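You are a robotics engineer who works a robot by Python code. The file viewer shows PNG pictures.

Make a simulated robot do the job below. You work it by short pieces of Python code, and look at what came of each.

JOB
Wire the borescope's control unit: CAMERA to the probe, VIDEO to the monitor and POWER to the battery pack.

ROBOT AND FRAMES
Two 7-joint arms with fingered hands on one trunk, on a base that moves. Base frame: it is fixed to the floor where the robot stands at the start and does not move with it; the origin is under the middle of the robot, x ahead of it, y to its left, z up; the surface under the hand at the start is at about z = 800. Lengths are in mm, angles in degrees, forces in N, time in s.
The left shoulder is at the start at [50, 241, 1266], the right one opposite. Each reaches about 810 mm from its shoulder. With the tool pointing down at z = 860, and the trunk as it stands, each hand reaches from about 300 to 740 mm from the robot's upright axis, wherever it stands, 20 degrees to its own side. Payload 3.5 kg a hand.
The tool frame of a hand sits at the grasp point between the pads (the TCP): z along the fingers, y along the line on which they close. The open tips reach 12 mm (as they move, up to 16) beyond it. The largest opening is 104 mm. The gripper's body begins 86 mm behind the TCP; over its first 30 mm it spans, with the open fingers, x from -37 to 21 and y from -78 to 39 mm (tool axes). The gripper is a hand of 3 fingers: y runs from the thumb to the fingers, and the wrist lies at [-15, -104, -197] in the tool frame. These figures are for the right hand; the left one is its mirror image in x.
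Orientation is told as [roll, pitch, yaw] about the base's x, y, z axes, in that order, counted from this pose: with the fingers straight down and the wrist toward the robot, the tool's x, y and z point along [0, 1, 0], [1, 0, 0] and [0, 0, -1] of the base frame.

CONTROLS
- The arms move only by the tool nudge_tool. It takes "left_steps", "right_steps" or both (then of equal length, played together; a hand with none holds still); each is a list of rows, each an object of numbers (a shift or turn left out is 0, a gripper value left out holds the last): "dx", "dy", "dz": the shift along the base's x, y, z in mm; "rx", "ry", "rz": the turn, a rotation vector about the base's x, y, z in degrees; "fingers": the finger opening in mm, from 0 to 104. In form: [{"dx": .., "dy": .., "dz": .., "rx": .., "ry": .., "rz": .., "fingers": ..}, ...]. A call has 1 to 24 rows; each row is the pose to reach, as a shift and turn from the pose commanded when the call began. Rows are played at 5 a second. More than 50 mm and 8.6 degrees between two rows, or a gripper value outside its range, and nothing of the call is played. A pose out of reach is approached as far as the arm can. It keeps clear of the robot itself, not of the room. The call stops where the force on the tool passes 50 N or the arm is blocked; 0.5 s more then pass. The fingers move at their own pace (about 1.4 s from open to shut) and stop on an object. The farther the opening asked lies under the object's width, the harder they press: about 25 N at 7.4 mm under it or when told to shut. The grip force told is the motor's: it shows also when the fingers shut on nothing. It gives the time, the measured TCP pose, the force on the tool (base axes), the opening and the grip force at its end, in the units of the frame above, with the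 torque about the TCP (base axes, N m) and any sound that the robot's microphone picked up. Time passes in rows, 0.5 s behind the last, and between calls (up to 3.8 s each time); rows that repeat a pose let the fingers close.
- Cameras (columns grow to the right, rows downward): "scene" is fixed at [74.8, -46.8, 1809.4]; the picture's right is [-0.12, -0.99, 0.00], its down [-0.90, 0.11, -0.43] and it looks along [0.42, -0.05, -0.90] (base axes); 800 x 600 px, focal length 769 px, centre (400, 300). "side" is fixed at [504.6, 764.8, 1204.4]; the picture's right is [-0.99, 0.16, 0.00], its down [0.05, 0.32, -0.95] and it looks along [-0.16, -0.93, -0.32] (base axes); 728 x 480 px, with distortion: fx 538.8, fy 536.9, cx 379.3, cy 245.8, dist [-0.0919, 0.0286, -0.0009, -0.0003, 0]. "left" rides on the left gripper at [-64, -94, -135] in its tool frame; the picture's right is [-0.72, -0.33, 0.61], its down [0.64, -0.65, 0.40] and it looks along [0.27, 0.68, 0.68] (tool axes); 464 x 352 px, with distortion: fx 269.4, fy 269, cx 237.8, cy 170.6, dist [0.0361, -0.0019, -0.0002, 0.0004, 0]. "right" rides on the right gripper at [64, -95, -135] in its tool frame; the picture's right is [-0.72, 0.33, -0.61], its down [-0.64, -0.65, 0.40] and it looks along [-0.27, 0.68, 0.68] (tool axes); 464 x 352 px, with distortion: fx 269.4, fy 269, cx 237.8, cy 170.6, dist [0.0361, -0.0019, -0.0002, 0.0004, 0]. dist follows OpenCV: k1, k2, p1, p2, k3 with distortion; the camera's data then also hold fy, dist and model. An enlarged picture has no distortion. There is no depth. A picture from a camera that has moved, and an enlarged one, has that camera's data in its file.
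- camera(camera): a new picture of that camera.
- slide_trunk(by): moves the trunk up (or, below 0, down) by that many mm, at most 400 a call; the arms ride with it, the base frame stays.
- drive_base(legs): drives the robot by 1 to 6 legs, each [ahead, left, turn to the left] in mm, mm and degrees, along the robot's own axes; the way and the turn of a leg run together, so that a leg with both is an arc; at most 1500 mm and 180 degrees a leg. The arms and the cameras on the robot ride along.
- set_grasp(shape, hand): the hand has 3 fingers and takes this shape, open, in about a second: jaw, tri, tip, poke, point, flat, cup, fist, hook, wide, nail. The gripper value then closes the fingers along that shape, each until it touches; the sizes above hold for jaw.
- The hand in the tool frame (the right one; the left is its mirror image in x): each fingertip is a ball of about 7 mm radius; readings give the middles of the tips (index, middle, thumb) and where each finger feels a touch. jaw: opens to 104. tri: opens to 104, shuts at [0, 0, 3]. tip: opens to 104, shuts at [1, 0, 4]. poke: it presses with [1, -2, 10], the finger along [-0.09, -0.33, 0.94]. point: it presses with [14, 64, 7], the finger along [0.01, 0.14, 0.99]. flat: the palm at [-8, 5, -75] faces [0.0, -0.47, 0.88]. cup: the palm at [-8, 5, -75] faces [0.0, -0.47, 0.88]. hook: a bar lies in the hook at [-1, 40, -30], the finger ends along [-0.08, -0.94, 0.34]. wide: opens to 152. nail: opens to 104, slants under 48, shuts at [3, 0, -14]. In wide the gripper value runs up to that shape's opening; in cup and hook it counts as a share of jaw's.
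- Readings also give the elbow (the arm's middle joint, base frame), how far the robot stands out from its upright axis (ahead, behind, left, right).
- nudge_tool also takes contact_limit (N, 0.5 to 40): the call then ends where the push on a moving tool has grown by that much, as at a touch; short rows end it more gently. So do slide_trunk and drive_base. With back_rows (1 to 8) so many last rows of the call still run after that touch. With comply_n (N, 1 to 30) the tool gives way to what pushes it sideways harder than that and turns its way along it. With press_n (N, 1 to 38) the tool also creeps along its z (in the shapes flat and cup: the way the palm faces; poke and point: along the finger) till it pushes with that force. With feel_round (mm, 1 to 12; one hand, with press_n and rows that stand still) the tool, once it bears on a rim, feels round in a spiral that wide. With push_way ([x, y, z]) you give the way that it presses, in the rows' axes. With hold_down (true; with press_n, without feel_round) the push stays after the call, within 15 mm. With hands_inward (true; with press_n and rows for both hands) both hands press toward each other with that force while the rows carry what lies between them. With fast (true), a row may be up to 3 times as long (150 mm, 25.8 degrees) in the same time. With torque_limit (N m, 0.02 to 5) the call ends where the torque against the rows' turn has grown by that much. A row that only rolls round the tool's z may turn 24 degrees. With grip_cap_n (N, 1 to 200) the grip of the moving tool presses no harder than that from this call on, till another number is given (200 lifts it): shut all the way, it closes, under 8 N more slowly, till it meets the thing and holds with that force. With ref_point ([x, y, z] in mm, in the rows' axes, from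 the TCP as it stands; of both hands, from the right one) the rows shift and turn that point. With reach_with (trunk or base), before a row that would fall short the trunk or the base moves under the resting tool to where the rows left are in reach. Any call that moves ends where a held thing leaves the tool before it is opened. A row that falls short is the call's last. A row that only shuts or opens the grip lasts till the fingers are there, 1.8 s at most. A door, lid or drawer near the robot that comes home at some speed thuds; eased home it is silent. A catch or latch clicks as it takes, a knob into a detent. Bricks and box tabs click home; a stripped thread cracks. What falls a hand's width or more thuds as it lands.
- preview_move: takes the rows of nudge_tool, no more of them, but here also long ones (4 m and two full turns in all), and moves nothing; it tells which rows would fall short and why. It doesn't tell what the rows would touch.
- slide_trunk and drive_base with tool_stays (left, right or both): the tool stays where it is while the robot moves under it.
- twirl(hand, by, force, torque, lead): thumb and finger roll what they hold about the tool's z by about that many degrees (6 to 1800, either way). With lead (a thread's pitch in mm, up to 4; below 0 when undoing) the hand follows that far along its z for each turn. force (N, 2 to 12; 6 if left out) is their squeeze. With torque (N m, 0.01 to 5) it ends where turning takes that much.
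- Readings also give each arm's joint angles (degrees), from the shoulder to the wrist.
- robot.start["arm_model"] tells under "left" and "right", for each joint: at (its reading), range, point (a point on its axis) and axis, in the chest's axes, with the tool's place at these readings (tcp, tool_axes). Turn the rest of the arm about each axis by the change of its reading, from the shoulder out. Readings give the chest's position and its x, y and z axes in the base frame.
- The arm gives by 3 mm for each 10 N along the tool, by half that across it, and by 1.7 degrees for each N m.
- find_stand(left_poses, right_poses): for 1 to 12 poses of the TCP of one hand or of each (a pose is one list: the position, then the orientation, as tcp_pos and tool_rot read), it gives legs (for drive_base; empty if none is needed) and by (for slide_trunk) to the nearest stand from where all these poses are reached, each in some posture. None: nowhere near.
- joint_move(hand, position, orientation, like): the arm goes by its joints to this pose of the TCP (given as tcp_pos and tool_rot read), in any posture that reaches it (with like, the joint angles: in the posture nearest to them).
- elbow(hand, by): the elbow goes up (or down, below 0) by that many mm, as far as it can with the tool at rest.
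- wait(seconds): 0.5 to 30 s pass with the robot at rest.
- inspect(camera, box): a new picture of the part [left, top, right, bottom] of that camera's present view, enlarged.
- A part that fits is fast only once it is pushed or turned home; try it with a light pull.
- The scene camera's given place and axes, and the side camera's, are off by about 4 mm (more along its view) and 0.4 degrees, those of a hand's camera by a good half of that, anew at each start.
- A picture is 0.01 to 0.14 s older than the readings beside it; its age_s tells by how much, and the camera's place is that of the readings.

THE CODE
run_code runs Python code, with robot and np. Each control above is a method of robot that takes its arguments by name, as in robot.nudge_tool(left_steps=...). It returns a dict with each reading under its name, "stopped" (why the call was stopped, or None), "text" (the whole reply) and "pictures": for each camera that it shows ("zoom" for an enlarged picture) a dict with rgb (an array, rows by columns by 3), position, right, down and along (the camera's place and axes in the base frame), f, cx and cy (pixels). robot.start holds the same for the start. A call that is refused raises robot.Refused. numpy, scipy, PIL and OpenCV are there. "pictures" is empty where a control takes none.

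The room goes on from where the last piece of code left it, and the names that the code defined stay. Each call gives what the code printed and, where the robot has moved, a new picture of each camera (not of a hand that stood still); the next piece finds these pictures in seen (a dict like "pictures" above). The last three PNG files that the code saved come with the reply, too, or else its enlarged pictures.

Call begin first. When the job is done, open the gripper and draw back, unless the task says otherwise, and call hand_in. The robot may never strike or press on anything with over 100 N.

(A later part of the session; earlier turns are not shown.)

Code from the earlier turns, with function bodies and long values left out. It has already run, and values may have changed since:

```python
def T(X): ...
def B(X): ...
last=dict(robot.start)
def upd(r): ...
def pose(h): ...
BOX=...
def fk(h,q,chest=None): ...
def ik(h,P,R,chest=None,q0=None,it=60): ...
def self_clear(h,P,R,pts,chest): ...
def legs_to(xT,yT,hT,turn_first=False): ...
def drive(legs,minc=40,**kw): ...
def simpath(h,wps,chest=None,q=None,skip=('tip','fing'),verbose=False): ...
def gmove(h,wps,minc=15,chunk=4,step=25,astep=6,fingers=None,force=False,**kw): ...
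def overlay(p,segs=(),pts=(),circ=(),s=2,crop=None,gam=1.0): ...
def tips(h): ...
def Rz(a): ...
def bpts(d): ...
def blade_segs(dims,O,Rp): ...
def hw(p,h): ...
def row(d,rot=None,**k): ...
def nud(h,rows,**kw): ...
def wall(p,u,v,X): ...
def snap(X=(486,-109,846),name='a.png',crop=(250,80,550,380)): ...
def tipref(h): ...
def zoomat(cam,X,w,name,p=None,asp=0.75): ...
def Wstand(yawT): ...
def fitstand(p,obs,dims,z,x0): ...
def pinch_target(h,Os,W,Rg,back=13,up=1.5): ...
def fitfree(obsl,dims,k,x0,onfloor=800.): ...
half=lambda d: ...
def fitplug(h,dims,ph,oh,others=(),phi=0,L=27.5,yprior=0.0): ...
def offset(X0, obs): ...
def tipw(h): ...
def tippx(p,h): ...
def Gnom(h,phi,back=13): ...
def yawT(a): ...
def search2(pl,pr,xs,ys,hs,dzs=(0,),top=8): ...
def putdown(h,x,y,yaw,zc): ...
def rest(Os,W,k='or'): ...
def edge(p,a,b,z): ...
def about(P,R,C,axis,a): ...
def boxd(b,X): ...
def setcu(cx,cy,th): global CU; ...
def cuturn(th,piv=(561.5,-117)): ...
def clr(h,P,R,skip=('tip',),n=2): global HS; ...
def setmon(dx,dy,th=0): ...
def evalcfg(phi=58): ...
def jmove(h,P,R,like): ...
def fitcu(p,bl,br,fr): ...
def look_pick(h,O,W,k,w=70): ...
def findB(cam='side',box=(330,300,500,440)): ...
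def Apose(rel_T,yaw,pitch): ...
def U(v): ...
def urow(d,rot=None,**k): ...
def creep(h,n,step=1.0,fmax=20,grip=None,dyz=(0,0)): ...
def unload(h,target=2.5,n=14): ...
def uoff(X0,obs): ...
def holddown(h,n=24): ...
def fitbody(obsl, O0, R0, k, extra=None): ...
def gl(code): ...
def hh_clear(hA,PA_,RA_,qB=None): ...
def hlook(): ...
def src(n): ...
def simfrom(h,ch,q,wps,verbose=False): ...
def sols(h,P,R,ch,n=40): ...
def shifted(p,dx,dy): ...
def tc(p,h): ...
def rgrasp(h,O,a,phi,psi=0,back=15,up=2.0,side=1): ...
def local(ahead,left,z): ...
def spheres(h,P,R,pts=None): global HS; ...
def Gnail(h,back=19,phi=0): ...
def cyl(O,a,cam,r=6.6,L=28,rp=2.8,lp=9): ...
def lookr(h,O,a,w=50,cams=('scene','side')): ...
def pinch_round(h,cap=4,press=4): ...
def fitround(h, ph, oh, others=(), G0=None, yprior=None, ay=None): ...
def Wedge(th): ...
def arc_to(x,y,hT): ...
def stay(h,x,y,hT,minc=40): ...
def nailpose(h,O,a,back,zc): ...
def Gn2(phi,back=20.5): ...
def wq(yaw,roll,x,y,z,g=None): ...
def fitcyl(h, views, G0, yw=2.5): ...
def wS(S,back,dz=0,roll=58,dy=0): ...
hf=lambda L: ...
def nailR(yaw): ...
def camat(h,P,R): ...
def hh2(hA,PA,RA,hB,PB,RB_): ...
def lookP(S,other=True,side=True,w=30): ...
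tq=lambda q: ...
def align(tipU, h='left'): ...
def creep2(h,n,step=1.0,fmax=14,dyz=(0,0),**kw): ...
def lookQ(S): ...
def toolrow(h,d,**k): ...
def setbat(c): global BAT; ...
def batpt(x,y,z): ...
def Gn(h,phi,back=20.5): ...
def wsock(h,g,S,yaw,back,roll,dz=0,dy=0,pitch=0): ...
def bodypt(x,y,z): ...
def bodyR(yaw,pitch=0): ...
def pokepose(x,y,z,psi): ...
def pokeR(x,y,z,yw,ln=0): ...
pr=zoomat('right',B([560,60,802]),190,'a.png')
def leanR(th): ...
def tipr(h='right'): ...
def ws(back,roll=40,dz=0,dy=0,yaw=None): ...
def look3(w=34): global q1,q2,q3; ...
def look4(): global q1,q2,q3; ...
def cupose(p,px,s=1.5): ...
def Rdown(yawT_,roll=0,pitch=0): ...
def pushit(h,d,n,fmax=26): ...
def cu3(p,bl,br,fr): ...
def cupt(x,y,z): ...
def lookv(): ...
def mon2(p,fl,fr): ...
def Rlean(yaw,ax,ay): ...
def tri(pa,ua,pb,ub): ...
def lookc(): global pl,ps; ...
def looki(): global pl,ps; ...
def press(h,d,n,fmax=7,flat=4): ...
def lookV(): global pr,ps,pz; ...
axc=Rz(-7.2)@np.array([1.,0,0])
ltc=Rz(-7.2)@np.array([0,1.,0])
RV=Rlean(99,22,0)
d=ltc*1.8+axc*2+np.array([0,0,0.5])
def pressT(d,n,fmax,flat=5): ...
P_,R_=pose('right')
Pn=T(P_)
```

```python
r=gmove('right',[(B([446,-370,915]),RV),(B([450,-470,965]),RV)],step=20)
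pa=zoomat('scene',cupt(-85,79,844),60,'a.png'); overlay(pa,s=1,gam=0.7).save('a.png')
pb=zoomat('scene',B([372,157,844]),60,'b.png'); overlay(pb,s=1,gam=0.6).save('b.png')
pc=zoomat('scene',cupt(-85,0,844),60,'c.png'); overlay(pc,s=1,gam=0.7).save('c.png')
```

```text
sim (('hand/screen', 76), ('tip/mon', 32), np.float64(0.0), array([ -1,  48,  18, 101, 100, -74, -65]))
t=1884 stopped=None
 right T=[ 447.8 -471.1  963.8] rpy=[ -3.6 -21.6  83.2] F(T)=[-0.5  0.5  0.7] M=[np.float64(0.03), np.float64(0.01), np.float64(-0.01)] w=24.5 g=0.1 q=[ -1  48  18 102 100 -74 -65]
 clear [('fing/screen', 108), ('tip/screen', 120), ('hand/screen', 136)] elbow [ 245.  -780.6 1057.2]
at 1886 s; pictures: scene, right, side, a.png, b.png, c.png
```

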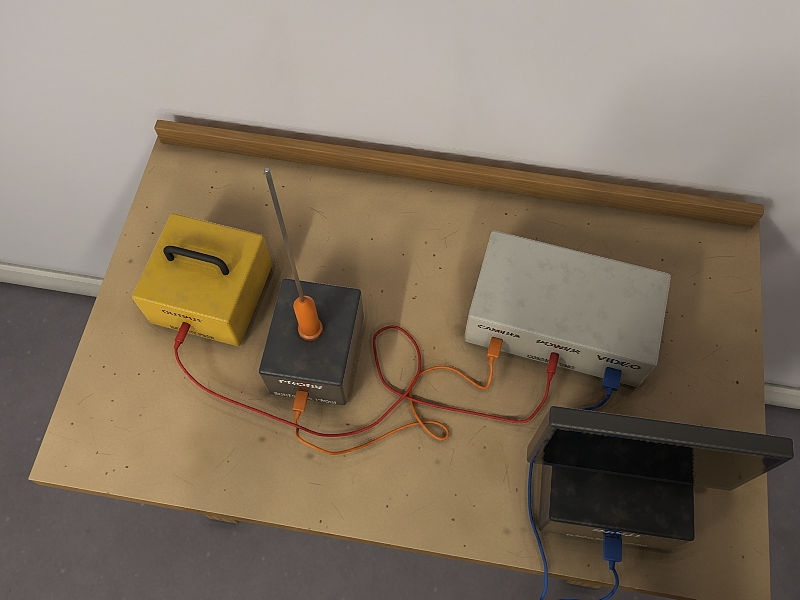

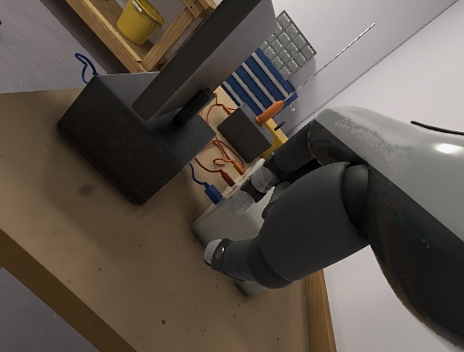

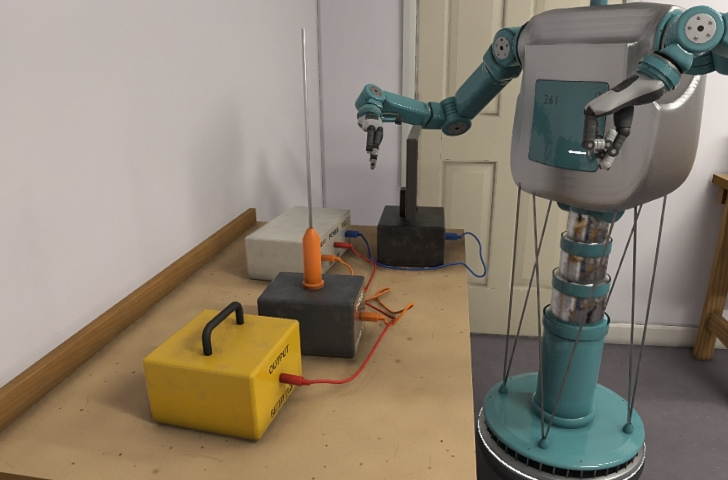

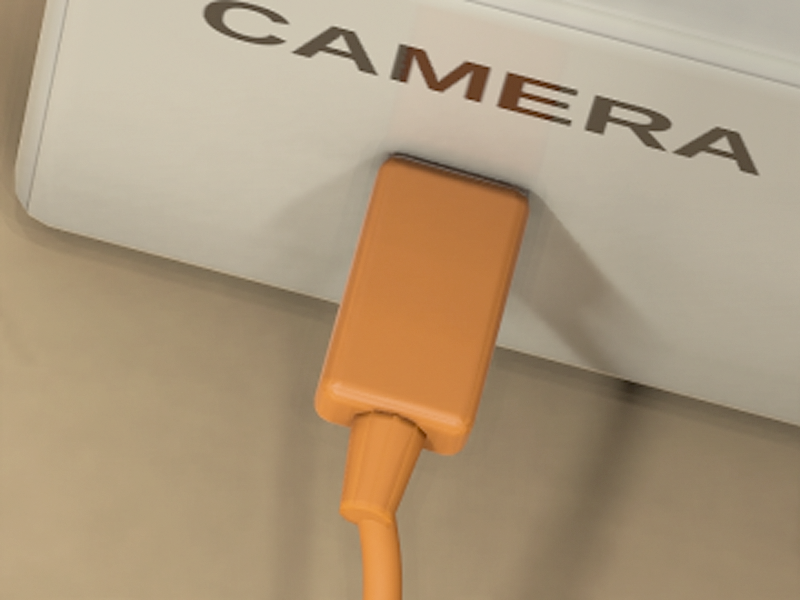

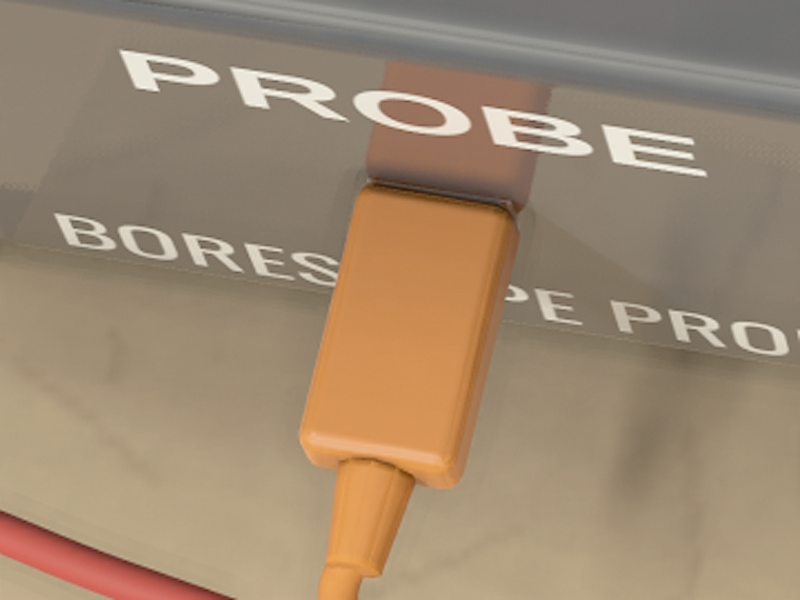

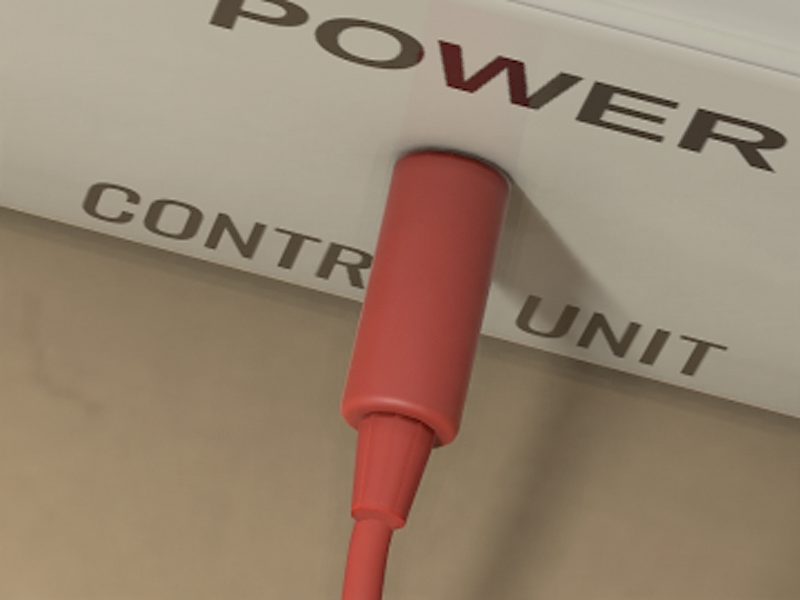

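```python
pz=zoomat('scene',B([245,-253,844]),70,'c.png'); ps=zoomat('side',B([245,-253,844]),44,'b.png')
t1=tri(pz,(537,413),ps,(424,194)); t0=tri(pz,(337,390),ps,(427,227)); print(t1,t0)
axm=Rz(1.2)@np.array([1.,0,0]); ltm=Rz(1.2)@np.array([0,1.,0])
EI=t1[0]-np.array([0,0,5.2])
RI=Rlean(91,24,-6); tipT=np.array(last['right_fingertips'][2])
Pb=EI-axm*12-ltm*3; PI=Pb-T(RI@tipT); print(EI,PI)
w=[(B([400,-500,1000]),RV),(B([230,-490,980]),RI),(B(PI+[0,-60,50]),RI),(B(PI+[0,-8,18]),RI),(B(PI),RI),(B(PI+[10,0,0]),RI)]
bl=BOX.pop('blloop')
print(simpath('right',w,verbose=True))
print(hh2('right',B(PI),RI,'left',*pose('left')))
q,e=ik('right',B(PI),RI,None,None,60); p_,r_,pts_,_=fk('right',q); print(q,e,self_clear('right',p_,r_,pts_,(np.array(last['chest position']),np.array(last['chest axes']).T)))
```

```text
(array([ 235.2, -266.2,  848.5]), 0.2) (array([ 234.5, -245.3,  849.7]), 1.4)
[ 235.2 -266.2  843.3] [ 221.4 -252.2  854. ]
[ 431.8 -480.7  975.9] [ -6  48  23 107 101 -74 -63] 0 ('hand/screen', 134) ('fing/screen', 104) [ 232.5 -793.2 1058.7]
[ 415.9 -490.4  987.9] [-11  48  28 111 102 -75 -61] 0 ('hand/screen', 135) ('fing/screen', 102) [ 220.  -803.8 1060.8]
[ 400. -500. 1000.] [-15  47  33 116 103 -76 -59] 0 ('hand/screen', 138) ('fing/screen', 103) [ 207.  -812.7 1062.2]
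[ 375.7 -498.6  997.1] [-20  43  36 122 101 -75 -57] 0 ('hand/screen', 131) ('fing/screen', 95) [ 183.1 -817.1 1054.8]
[ 351.4 -497.1  994.3] [-24  39  38 128  99 -74 -56] 0 ('hand/screen', 127) ('fing/screen', 92) [ 157.9 -820.3 1048.8]
[ 327.1 -495.7  991.4] [-28  35  39 133  97 -72 -55] 0 ('hand/screen', 125) ('fing/screen', 90) [ 131.2 -822.2 1044.5]
[ 302.9 -494.3  988.6] [-32  31  40 138  94 -71 -55] 0 ('hand/screen', 127) ('fing/screen', 94) [ 102.8 -822.7 1042.2]
[ 278.6 -492.9  985.7] [-35  28  39 138  97 -70 -59] 15 ('hand/screen', 134) ('fing/screen', 99) [  82.6 -823.2 1043. ]
[ 254.3 -491.4  982.9] [-39  26  39 138  99 -69 -65] 28 ('hand/screen', 143) ('fing/screen', 108) [  59.5 -825.1 1047.7]
[ 230. -490.  980.] [-43  22  37 138 102 -66 -71] 40 ('hand/screen', 156) ('fing/screen', 120) [  33.2 -827.4 1056.6]
[ 228.9 -467.8  970.5] [-41  25  30 138  97 -61 -69] 40 ('hand/screen', 134) ('fing/screen', 100) [  48.6 -827.4 1052.4]
[ 227.8 -445.6  961. ] [-39  27  23 138  91 -56 -65] 38 ('hand/screen', 114) ('fing/screen', 83) [  64.7 -824.4 1046.2]
[ 226.8 -423.3  951.5] [-35  29  16 138  83 -53 -60] 35 ('hand/screen', 96) ('fing/screen', 71) [  78.7 -816.5 1036.6]
[ 225.7 -401.1  942. ] [-30  28   9 138  74 -51 -54] 30 ('hand/screen', 83) ('tip/mon', 63) [  87. -802. 1023.]
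[ 224.6 -378.9  932.5] [-26  25   3 138  64 -52 -49] 23 ('hand/screen', 77) ('tip/mon', 46) [  87.8 -781.3 1006.9]
[ 223.5 -356.7  923. ] [-23  21  -2 138  55 -55 -45] 14 ('hand/screen', 72) ('tip/mon', 39) [  82.8 -757.4  991.8]
[ 222.4 -334.4  913.5] [-20  17  -6 139  44 -57 -41] 0 ('hand/screen', 69) ('tip/mon', 40) [  74.  -734.2  980.2]
[ 221.4 -312.2  904. ] [-17  14 -10 135  41 -57 -41] 0 ('hand/screen', 61) ('tip/mon', 37) [  74.4 -713.1  971.3]
[ 221.4 -294.9  893.3] [-15  12 -12 132  39 -56 -42] 0 ('hand/screen', 57) ('tip/mon', 36) [  74.7 -697.6  965.9]
[ 221.4 -277.5  882.7] [-12  10 -14 128  37 -55 -42] 0 ('hand/screen', 56) ('tip/blin', 26) [  75.3 -682.4  961.4]
[ 221.4 -260.2  872. ] [-10   8 -16 124  36 -54 -43] 0 ('hand/mon', 52) ('tip/blin', 10) [  76.1 -667.3  957.9]
[ 221.4 -252.2  854. ] [-10   8 -17 120  36 -51 -45] 0 ('hand/mon', 34) ('tip/blin', -5) [  76.5 -662.8  956.9]
[ 231.4 -252.2  854. ] [ -8   8 -16 119  38 -51 -45] 0 ('hand/mon', 30) ('tip/blin', -9) [  84.9 -661.6  956.3]
(('hand/mon', 30), ('tip/blin', -9), np.float64(40.2), array([ -8,   8, -16, 119,  38, -51, -45]))
('fing', 'fing', 314)
[ -8.1  12.2 -20.3 119.8  35.2 -47.6 -39.5] 0.1839120090333782 15.063281671565363
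at 1889 s; pictures: c.png, b.png
```

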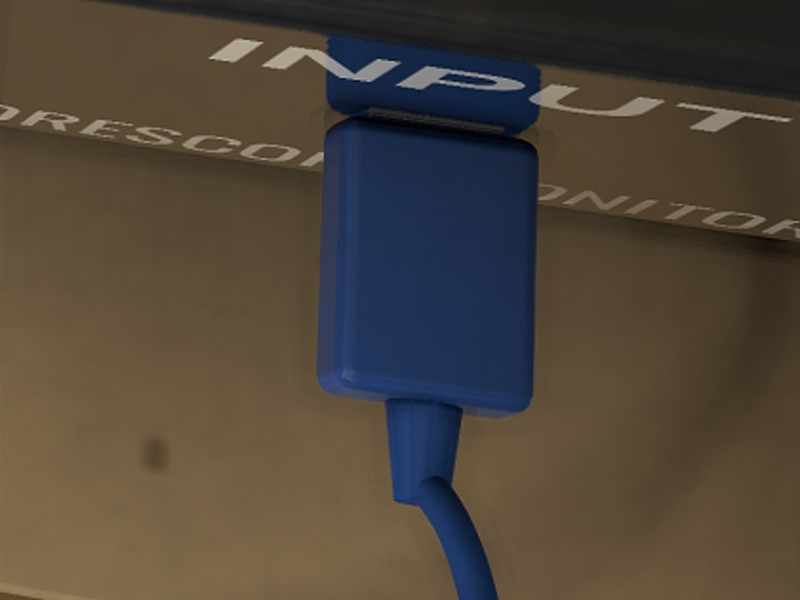

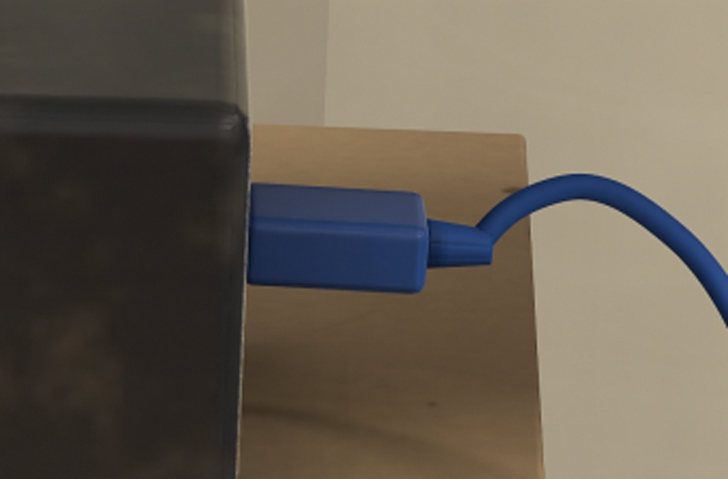

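```python
BOX['blloop']=bl
r=gmove('right',[(B([445,-510,980]),RV)])
if r is not None: r=drive(legs_to(-300,-430,39.4))
BOX.pop('blloop')
if r is not None:
    w=[(B([230,-450,960]),RI),(B(PI+[0,-60,50]),RI),(B(PI+[0,-8,18]),RI),(B(PI),RI),(B(PI+[10,0,0]),RI)]
    print(simpath('right',w))
    q,e=ik('right',B(PI),RI,None,None,60); p_,r_,pts_,_=fk('right',q); print(q,e,self_clear('right',p_,r_,pts_,(np.array(last['chest position']),np.array(last['chest axes']).T)))
    r=gmove('right',w[:2])
    if r is not None: r=gmove('right',w[2:3],contact_limit=1.8,step=12)
def lookI():
    global pr,ps,pz
    pr=zoomat('right',B([240,-256,844]),110,'a.png'); pr=hw(pr,'right'); overlay(pr,s=2,gam=0.6).save('a.png')
    ps=zoomat('side',B([245,-253,844]),44,'b.png'); overlay(ps,circ=tips('right'),s=1,gam=0.6).save('b.png')
    pz=zoomat('scene',B([245,-253,844]),70,'c.png'); overlay(pz,circ=tips('right'),s=1,gam=0.55).save('c.png')
lookI()
```

```text
sim (('hand/screen', 151), ('fing/screen', 121), np.float64(0.0), array([ -8,  49,  28, 103, 104, -78, -67]))
t=1891 stopped=None
 right T=[ 446.8 -509.6  981.8] rpy=[ -3.7 -21.6  83.2] F(T)=[-0.1 -0.2 -0.6] M=[np.float64(0.03), np.float64(0.02), np.float64(0.01)] w=24.5 g=0.0 q=[ -7  49  27 102 104 -78 -66]
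 clear [('fing/screen', 135), ('tip/screen', 146), ('hand/screen', 166)] elbow [ 232.6 -802.4 1065.3]
legs [[-140.7  148.3    0. ]] {'left': ('tip/blloop', 286), 'right': ('fing/screen', 89), 'torso': ('blloop', 161)}
base [-298.9 -430.     0. ] 39.2 None
(('hand/mon', 30), ('tip/blin', -9), np.float64(0.3), array([ 17,  25, -10,  88,  72, -52, -62]))
[ 16.4  27.9 -14.   90.6  72.8 -48.1 -58.5] 0.04241189111623407 129.1932629437739
sim (('hand/screen', 61), ('tip/mon', 37), np.float64(0.0), array([  8,  33,  -2, 104,  75, -57, -54]))
t=1896 stopped=None
 right T=[ 220.  -312.4  904.8] rpy=[ -7.  -23.5  77.1] F(T)=[ 0.2 -0.3 -0.3] M=[np.float64(0.0), np.float64(0.05), np.float64(-0.01)] w=24.5 g=0.0 q=[  8  33  -2 104  75 -57 -54]
 clear [('tip/mon', 38), ('fing/mon', 44), ('tip/blin', 60)] elbow [  27.5 -681.6  997.5]
sim (('hand/mon', 52), ('tip/blin', 10), np.float64(0.0), array([ 15,  26,  -9,  95,  70, -54, -57]))
t=1900 stopped=None
 right T=[ 222.6 -260.5  873.2] rpy=[ -7.  -24.1  77. ] F(T)=[-0.6 -0.5  0.7] M=[np.float64(-0.01), np.float64(0.01), np.float64(0.0)] w=24.5 g=0.0 q=[ 15  26  -8  94  71 -53 -57]
 clear [('tip/blin', 10), ('fing/blin', 30), ('fing/mon', 31)] elbow [  31.4 -635.1  991.4]
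at 1901 s; pictures: scene, right, left, side, a.png, b.png, c.png
```

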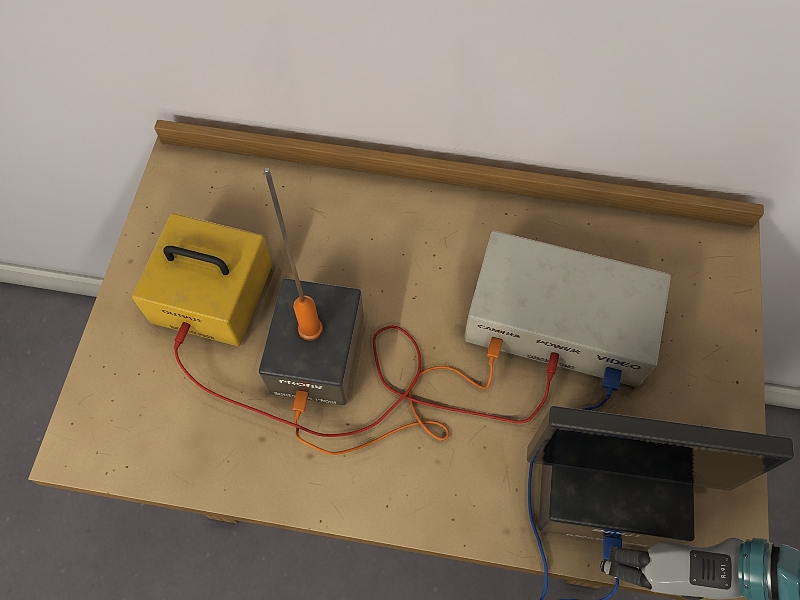

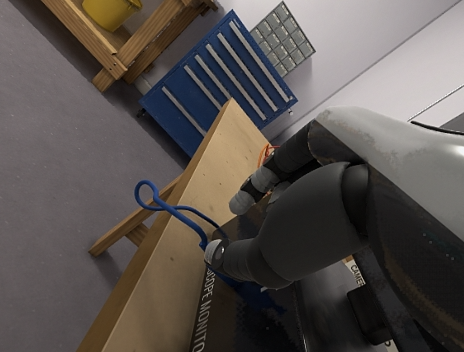

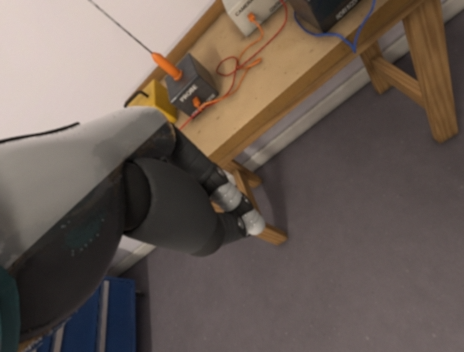

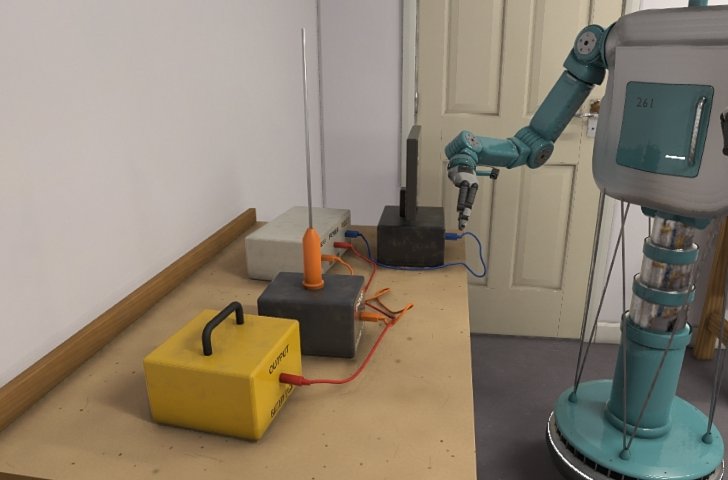

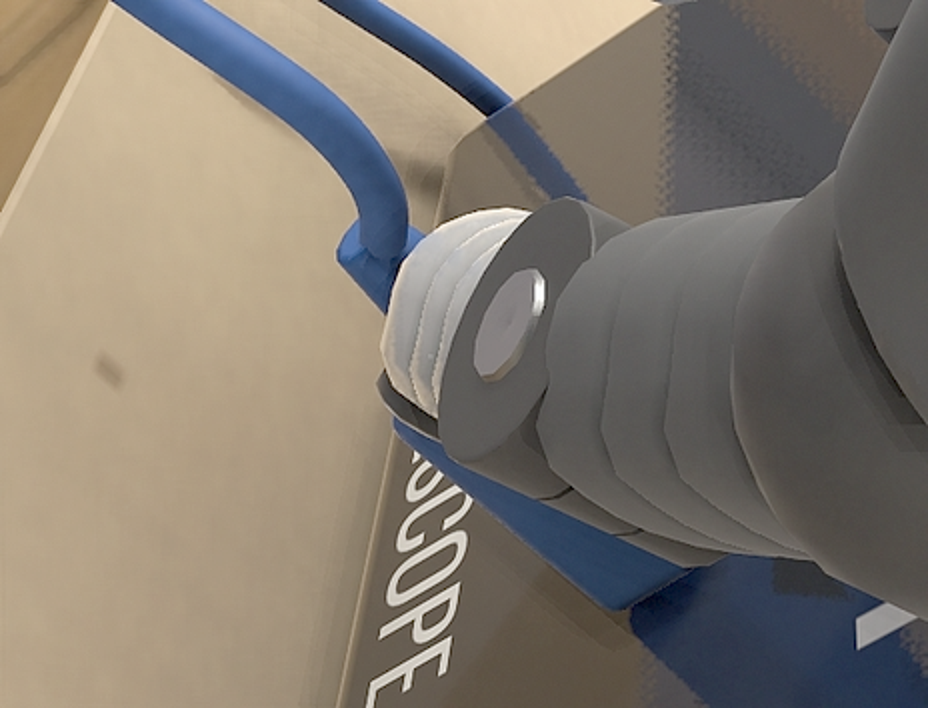

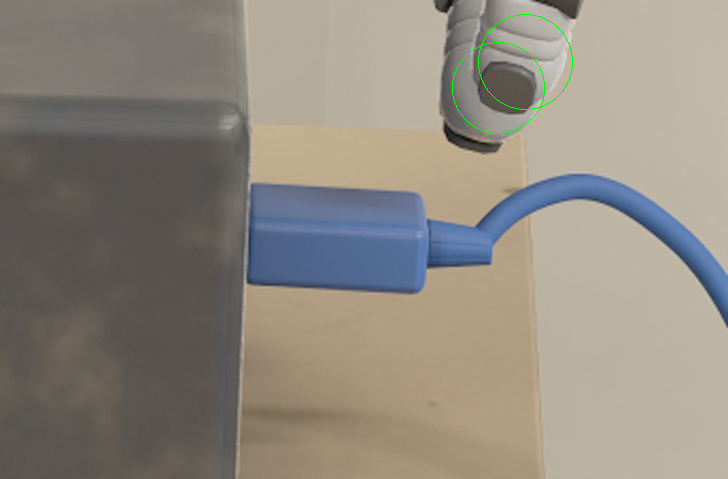

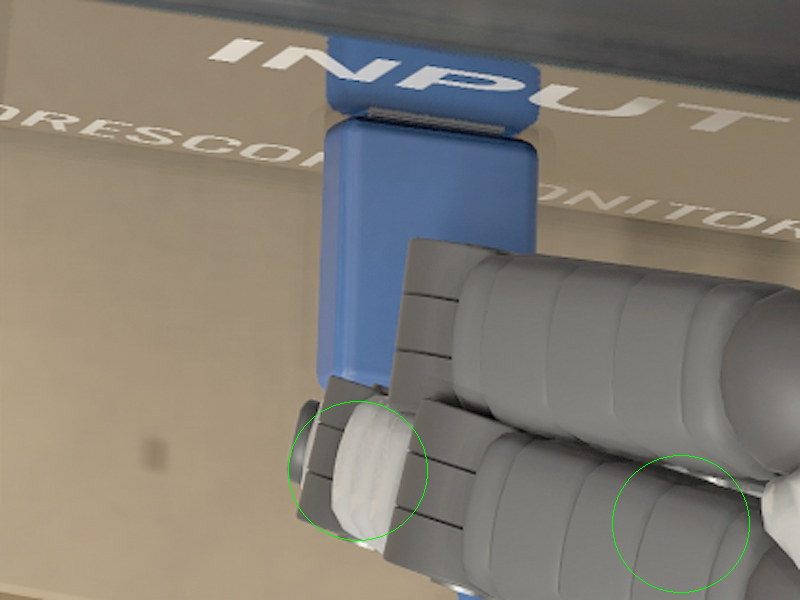

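```python
r=gmove('right',[(B(PI+[0,-2,8]),RI),(B(PI),RI)],contact_limit=1.8,step=6)
axc_save,ltc_save=axc,ltc; axc,ltc=axm,ltm
if r is not None:
    for i in range(4):
        r=upd(robot.nudge_tool(right_steps=[row(ltm*0.9)]*3)); F=T(r['right_mean force']); print(T(r['right_tcp_pos']),F,r.get('right_touch'))
        if r.get('right_touch') or F[1]<-0.8: break
    r=pressT(axm*1.0,9,5.5,3.5)
lookI()
```

```text
sim (('hand/mon', 35), ('tip/blin', -5), np.float64(0.3), array([ 16,  24, -10,  91,  70, -52, -60]))
t=1905 stopped=None
 right T=[ 220.4 -252.5  850.8] rpy=[ -7.  -23.6  77.1] F(T)=[-0.2 -0.5 -0.3] M=[np.float64(-0.01), np.float64(0.0), np.float64(0.01)] w=24.5 g=0.0 q=[ 16  24 -10  90  70 -52 -60]
 clear [('tip/blin', -4), ('fing/blin', 9), ('fing/mon', 26)] elbow [  27.6 -626.6  986.1]
[ 222.  -251.1  852. ] [ 0.2  0.3 -0.1] None
[ 223.2 -248.5  852. ] [ 0.   0.  -0.3] None
[ 221.8 -249.8  852.9] [ 0.1  0.2 -0.3] None
[ 221.3 -248.1  852.4] [-0.  -0.  -0.1] None
0 [ 222.5 -250.1  852.9] F [0.1 0.2 0.3] [-0.4, -20.2, 2.9] None None
1 [ 223.7 -249.   851.9] F [-0.2 -0.3  0. ] [-0.4, -20.2, 2.9] None None
2 [ 224.4 -248.9  852.8] F [-0.1  0.3 -0.2] [-0.4, -20.2, 2.9] [None, None, [-7.3, -19.2, 4.2]] None
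3 [ 224.6 -250.2  852.6] F [-0.7  0.1 -0. ] [-0.3, -19.5, 2.5] [None, None, [-6.9, -18.8, 2.5]] None
4 [ 225.2 -248.7  852.7] F [-1.4 -0.3  0.4] [1.2, -20.3, 4.1] [None, None, [-5.2, -19.0, 4.4]] None
5 [ 225.6 -248.2  852.3] F [-2.4 -0.6 -0.4] [1.3, -19.9, 2.0] [None, None, [-5.1, -19.3, 2.5]] None
6 [ 226.6 -249.   852. ] F [-4.2 -0.9 -0.6] [0.2, -20.3, 3.2] [None, None, [-4.6, -19.5, 4.3]] None
7 [ 228.4 -249.1  851.2] F [-5.4 -1.5  0.2] [0.2, -20.3, 3.2] [None, None, [-4.7, -19.3, 3.8]] None
8 [ 228.3 -248.9  851.4] F [-6.4 -1.9 -0.6] [0.2, -20.3, 3.2] [None, None, [-4.5, -19.9, 3.4]] None
at 1917 s; pictures: scene, right, side, a.png, b.png, c.png
```

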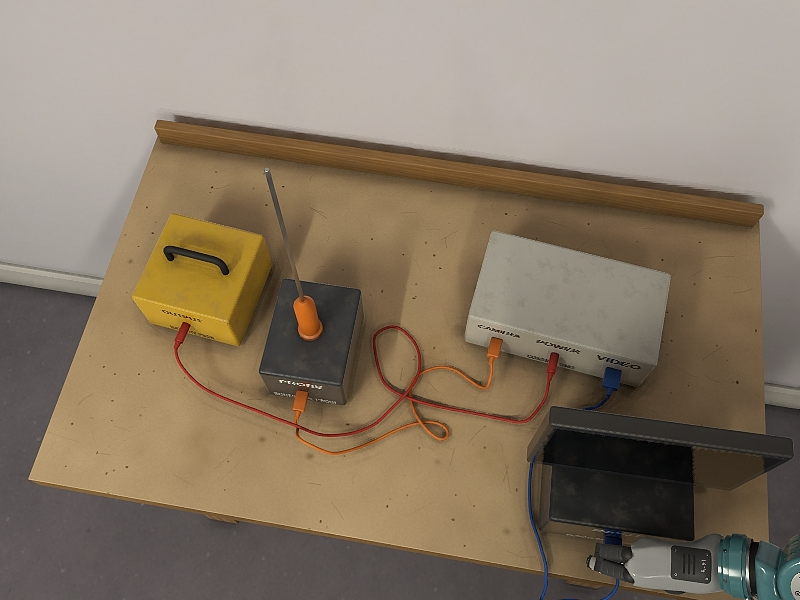

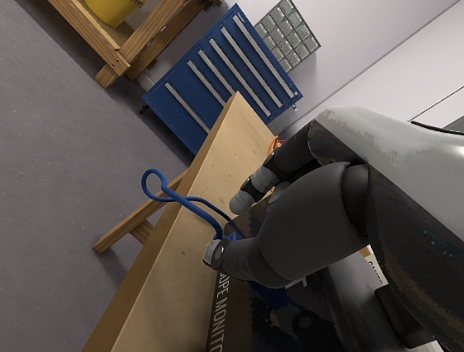

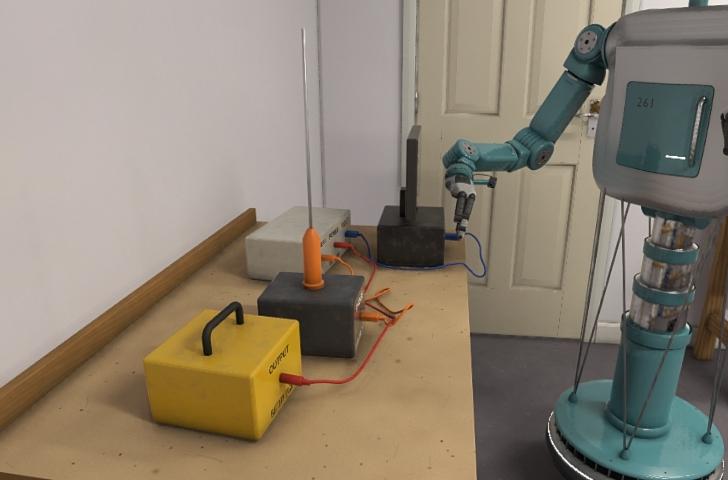

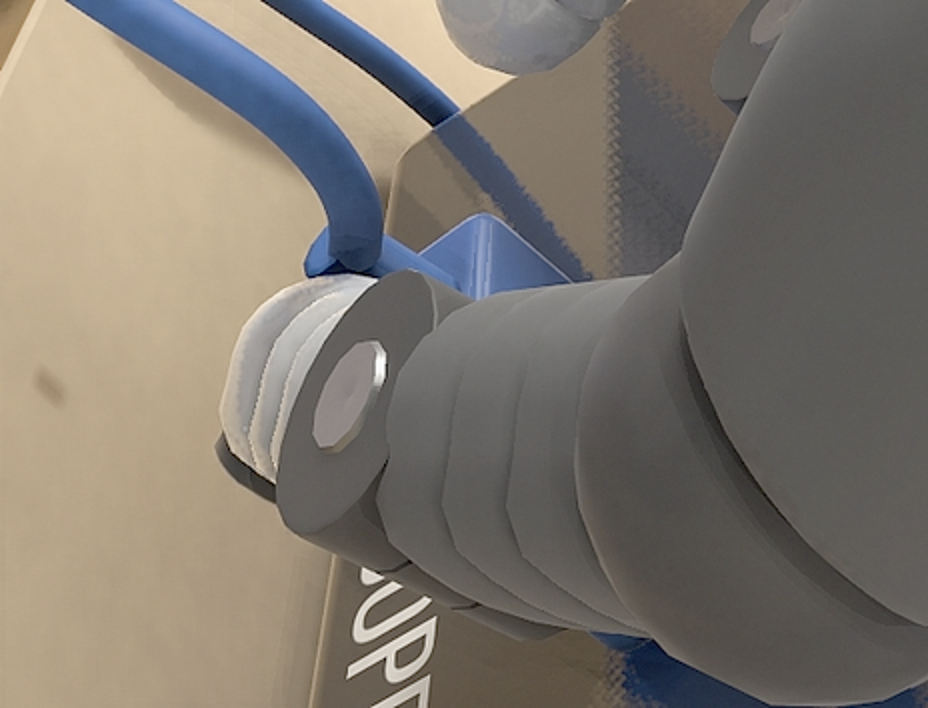

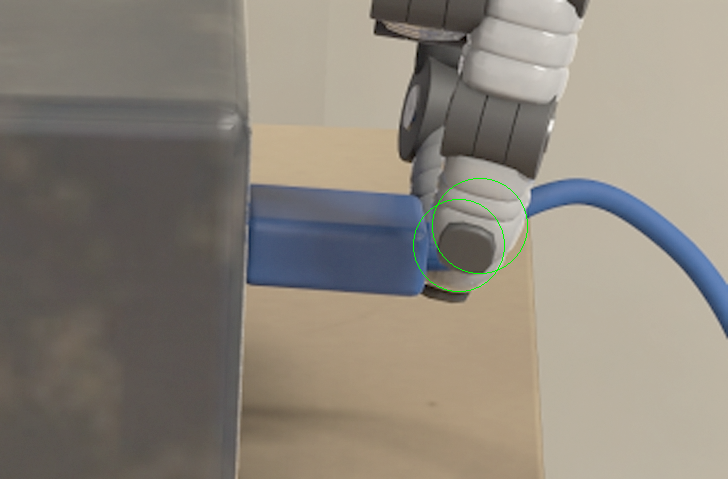

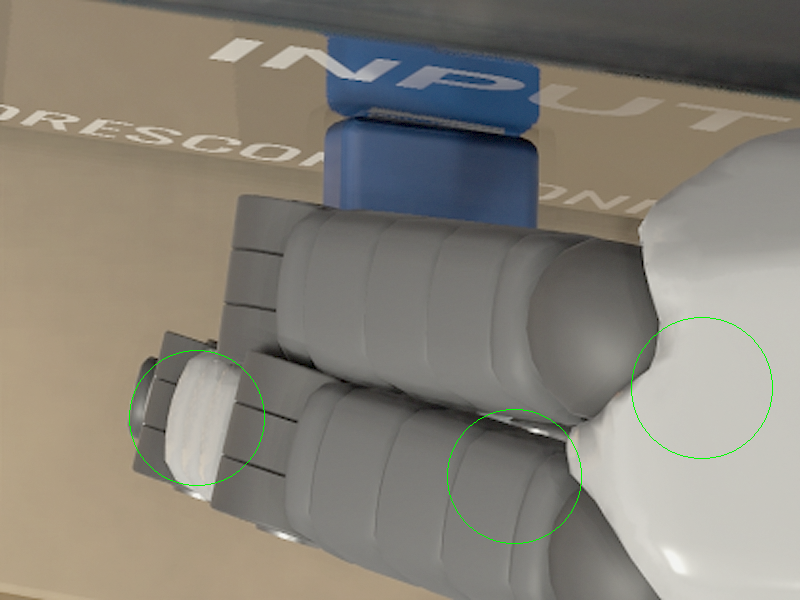

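```python
r=pressT(axm*1.0+ltm*0.35,7,12.3,5.5)
lookI()
```

```text
0 [ 228.  -248.7  850.9] F [-8.8 -2.1 -0.4] [-0.5, -20.3, 3.6] [None, None, [-4.9, -21.0, 2.8]] None
1 [ 227.  -248.4  851.7] F [-10.   -1.4   0.1] [-0.5, -20.3, 3.6] [None, None, [-5.2, -19.5, 3.2]] None
2 [ 228.1 -247.4  851. ] F [-10.7  -2.    0.3] [0.9, -20.4, 2.9] [None, None, [-4.1, -20.1, 3.1]] None
3 [ 228.1 -247.1  851.4] F [-12.4  -2.5  -0.2] [0.9, -20.4, 2.9] [None, None, [-4.8, -19.1, 3.3]] None
at 1924 s; pictures: scene, side, a.png, b.png, c.png
```

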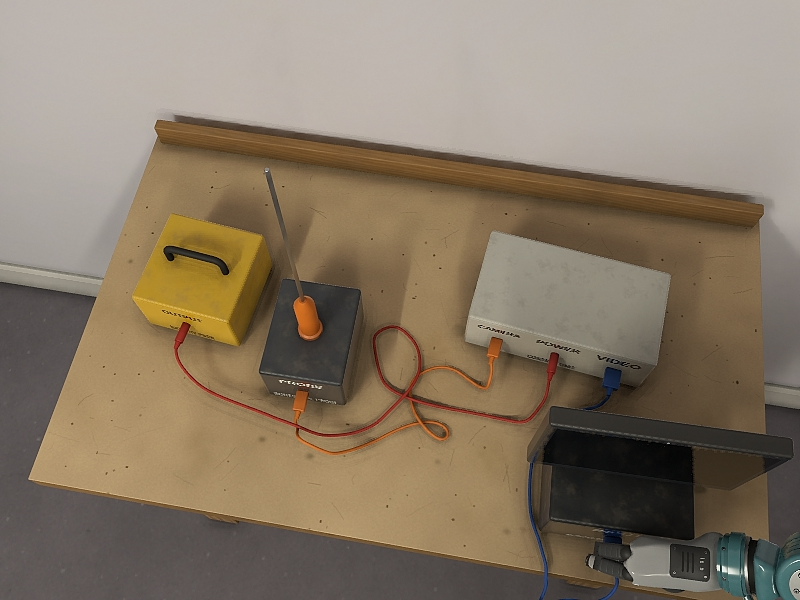

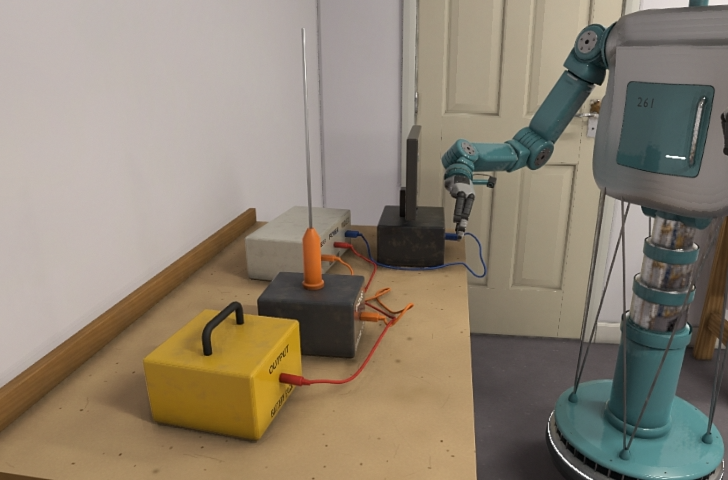

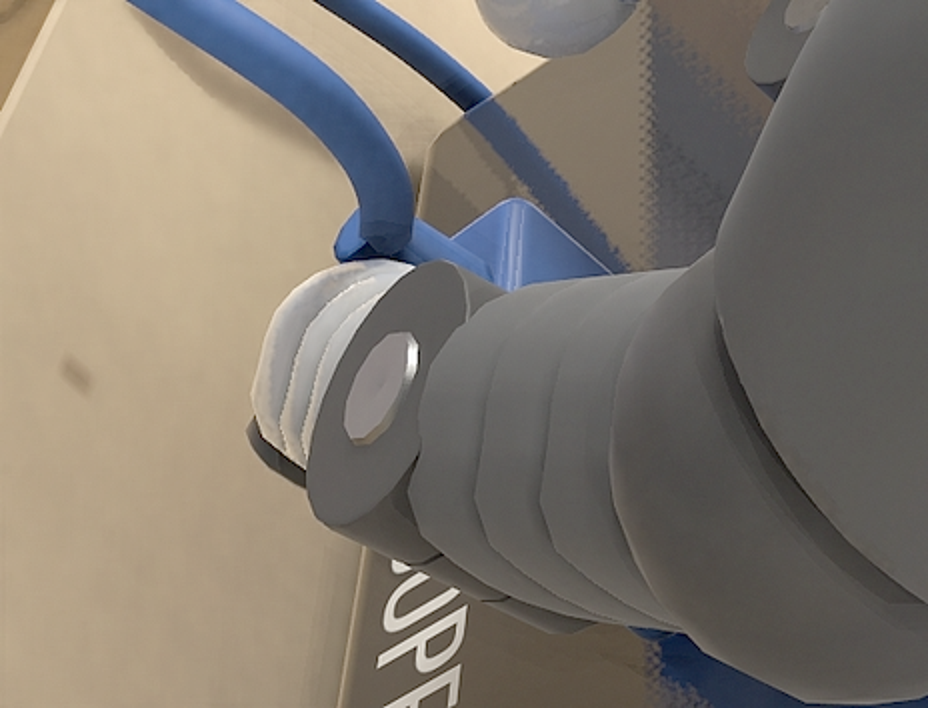

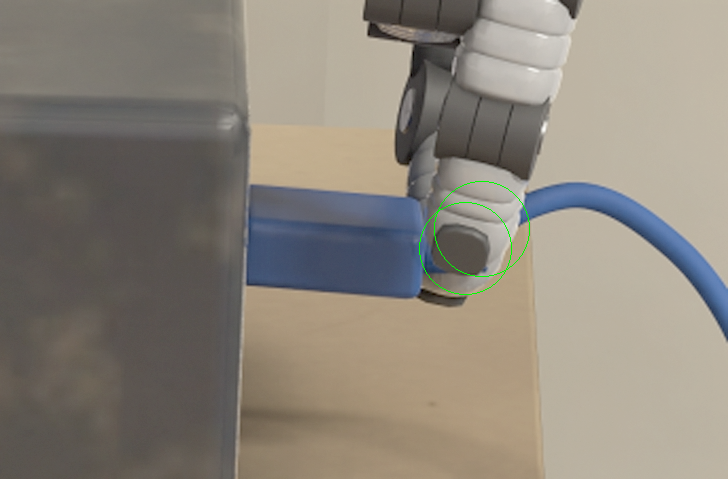

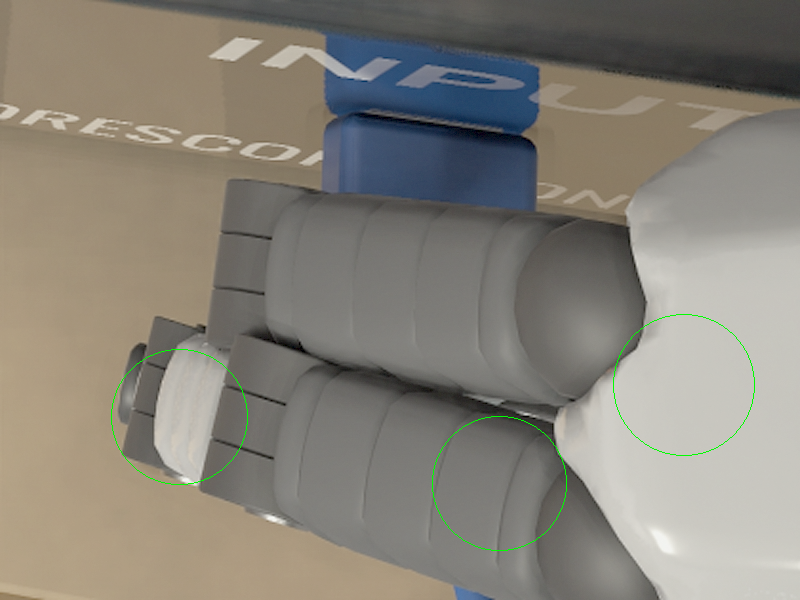

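```python
r=pressT(axm*0.8+ltm*0.2+np.array([0,0,0.4]),2,14,5.5)
r=nud('right',[row(-axm*2-ltm*0.6),row(-axm*4-ltm*1.2),row(-axm*6-ltm*2),row(-axm*8.5-ltm*3.5),row(-axm*11-ltm*5.5),row(-axm*12-ltm*7)])
P_,R_=pose('right'); Pn=T(P_)
r=gmove('right',[(B(Pn+[0,-8,22]),RI),(B([215,-340,925]),RI)],contact_limit=2,step=12)
lookI()
```

```text
0 [ 228.5 -246.9  851.5] F [-14.1  -3.7   0.4] [0.9, -20.4, 2.9] [None, None, [-4.0, -20.2, 3.2]] None
t=1928 stopped=None
 right T=[ 224.7 -255.7  852.3] rpy=[ -7.  -23.6  77.1] F(T)=[ 0.6 -0.3 -0.3] M=[np.float64(0.03), np.float64(-0.03), np.float64(-0.02)] w=24.9 g=0.0 q=[ 16  25 -10  90  71 -52 -61]
sim (('flange/screen', 51), ('tip/blin', 13), np.float64(0.0), array([  3,  37,   3, 110,  78, -58, -52]))
t=1935 stopped=None
 right T=[ 214.3 -337.7  926.3] rpy=[ -7.1 -23.6  77.7] F(T)=[-0.5 -0.5 -0.1] M=[np.float64(0.05), np.float64(0.02), np.float64(0.03)] w=24.4 g=0.0 q=[  4  36   3 110  78 -59 -53]
 clear [('tip/mon', 52), ('fing/mon', 64), ('hand/screen', 77)] elbow [  25.3 -707.5 1011.5]
at 1936 s; pictures: scene, right, side, a.png, b.png, c.png
```

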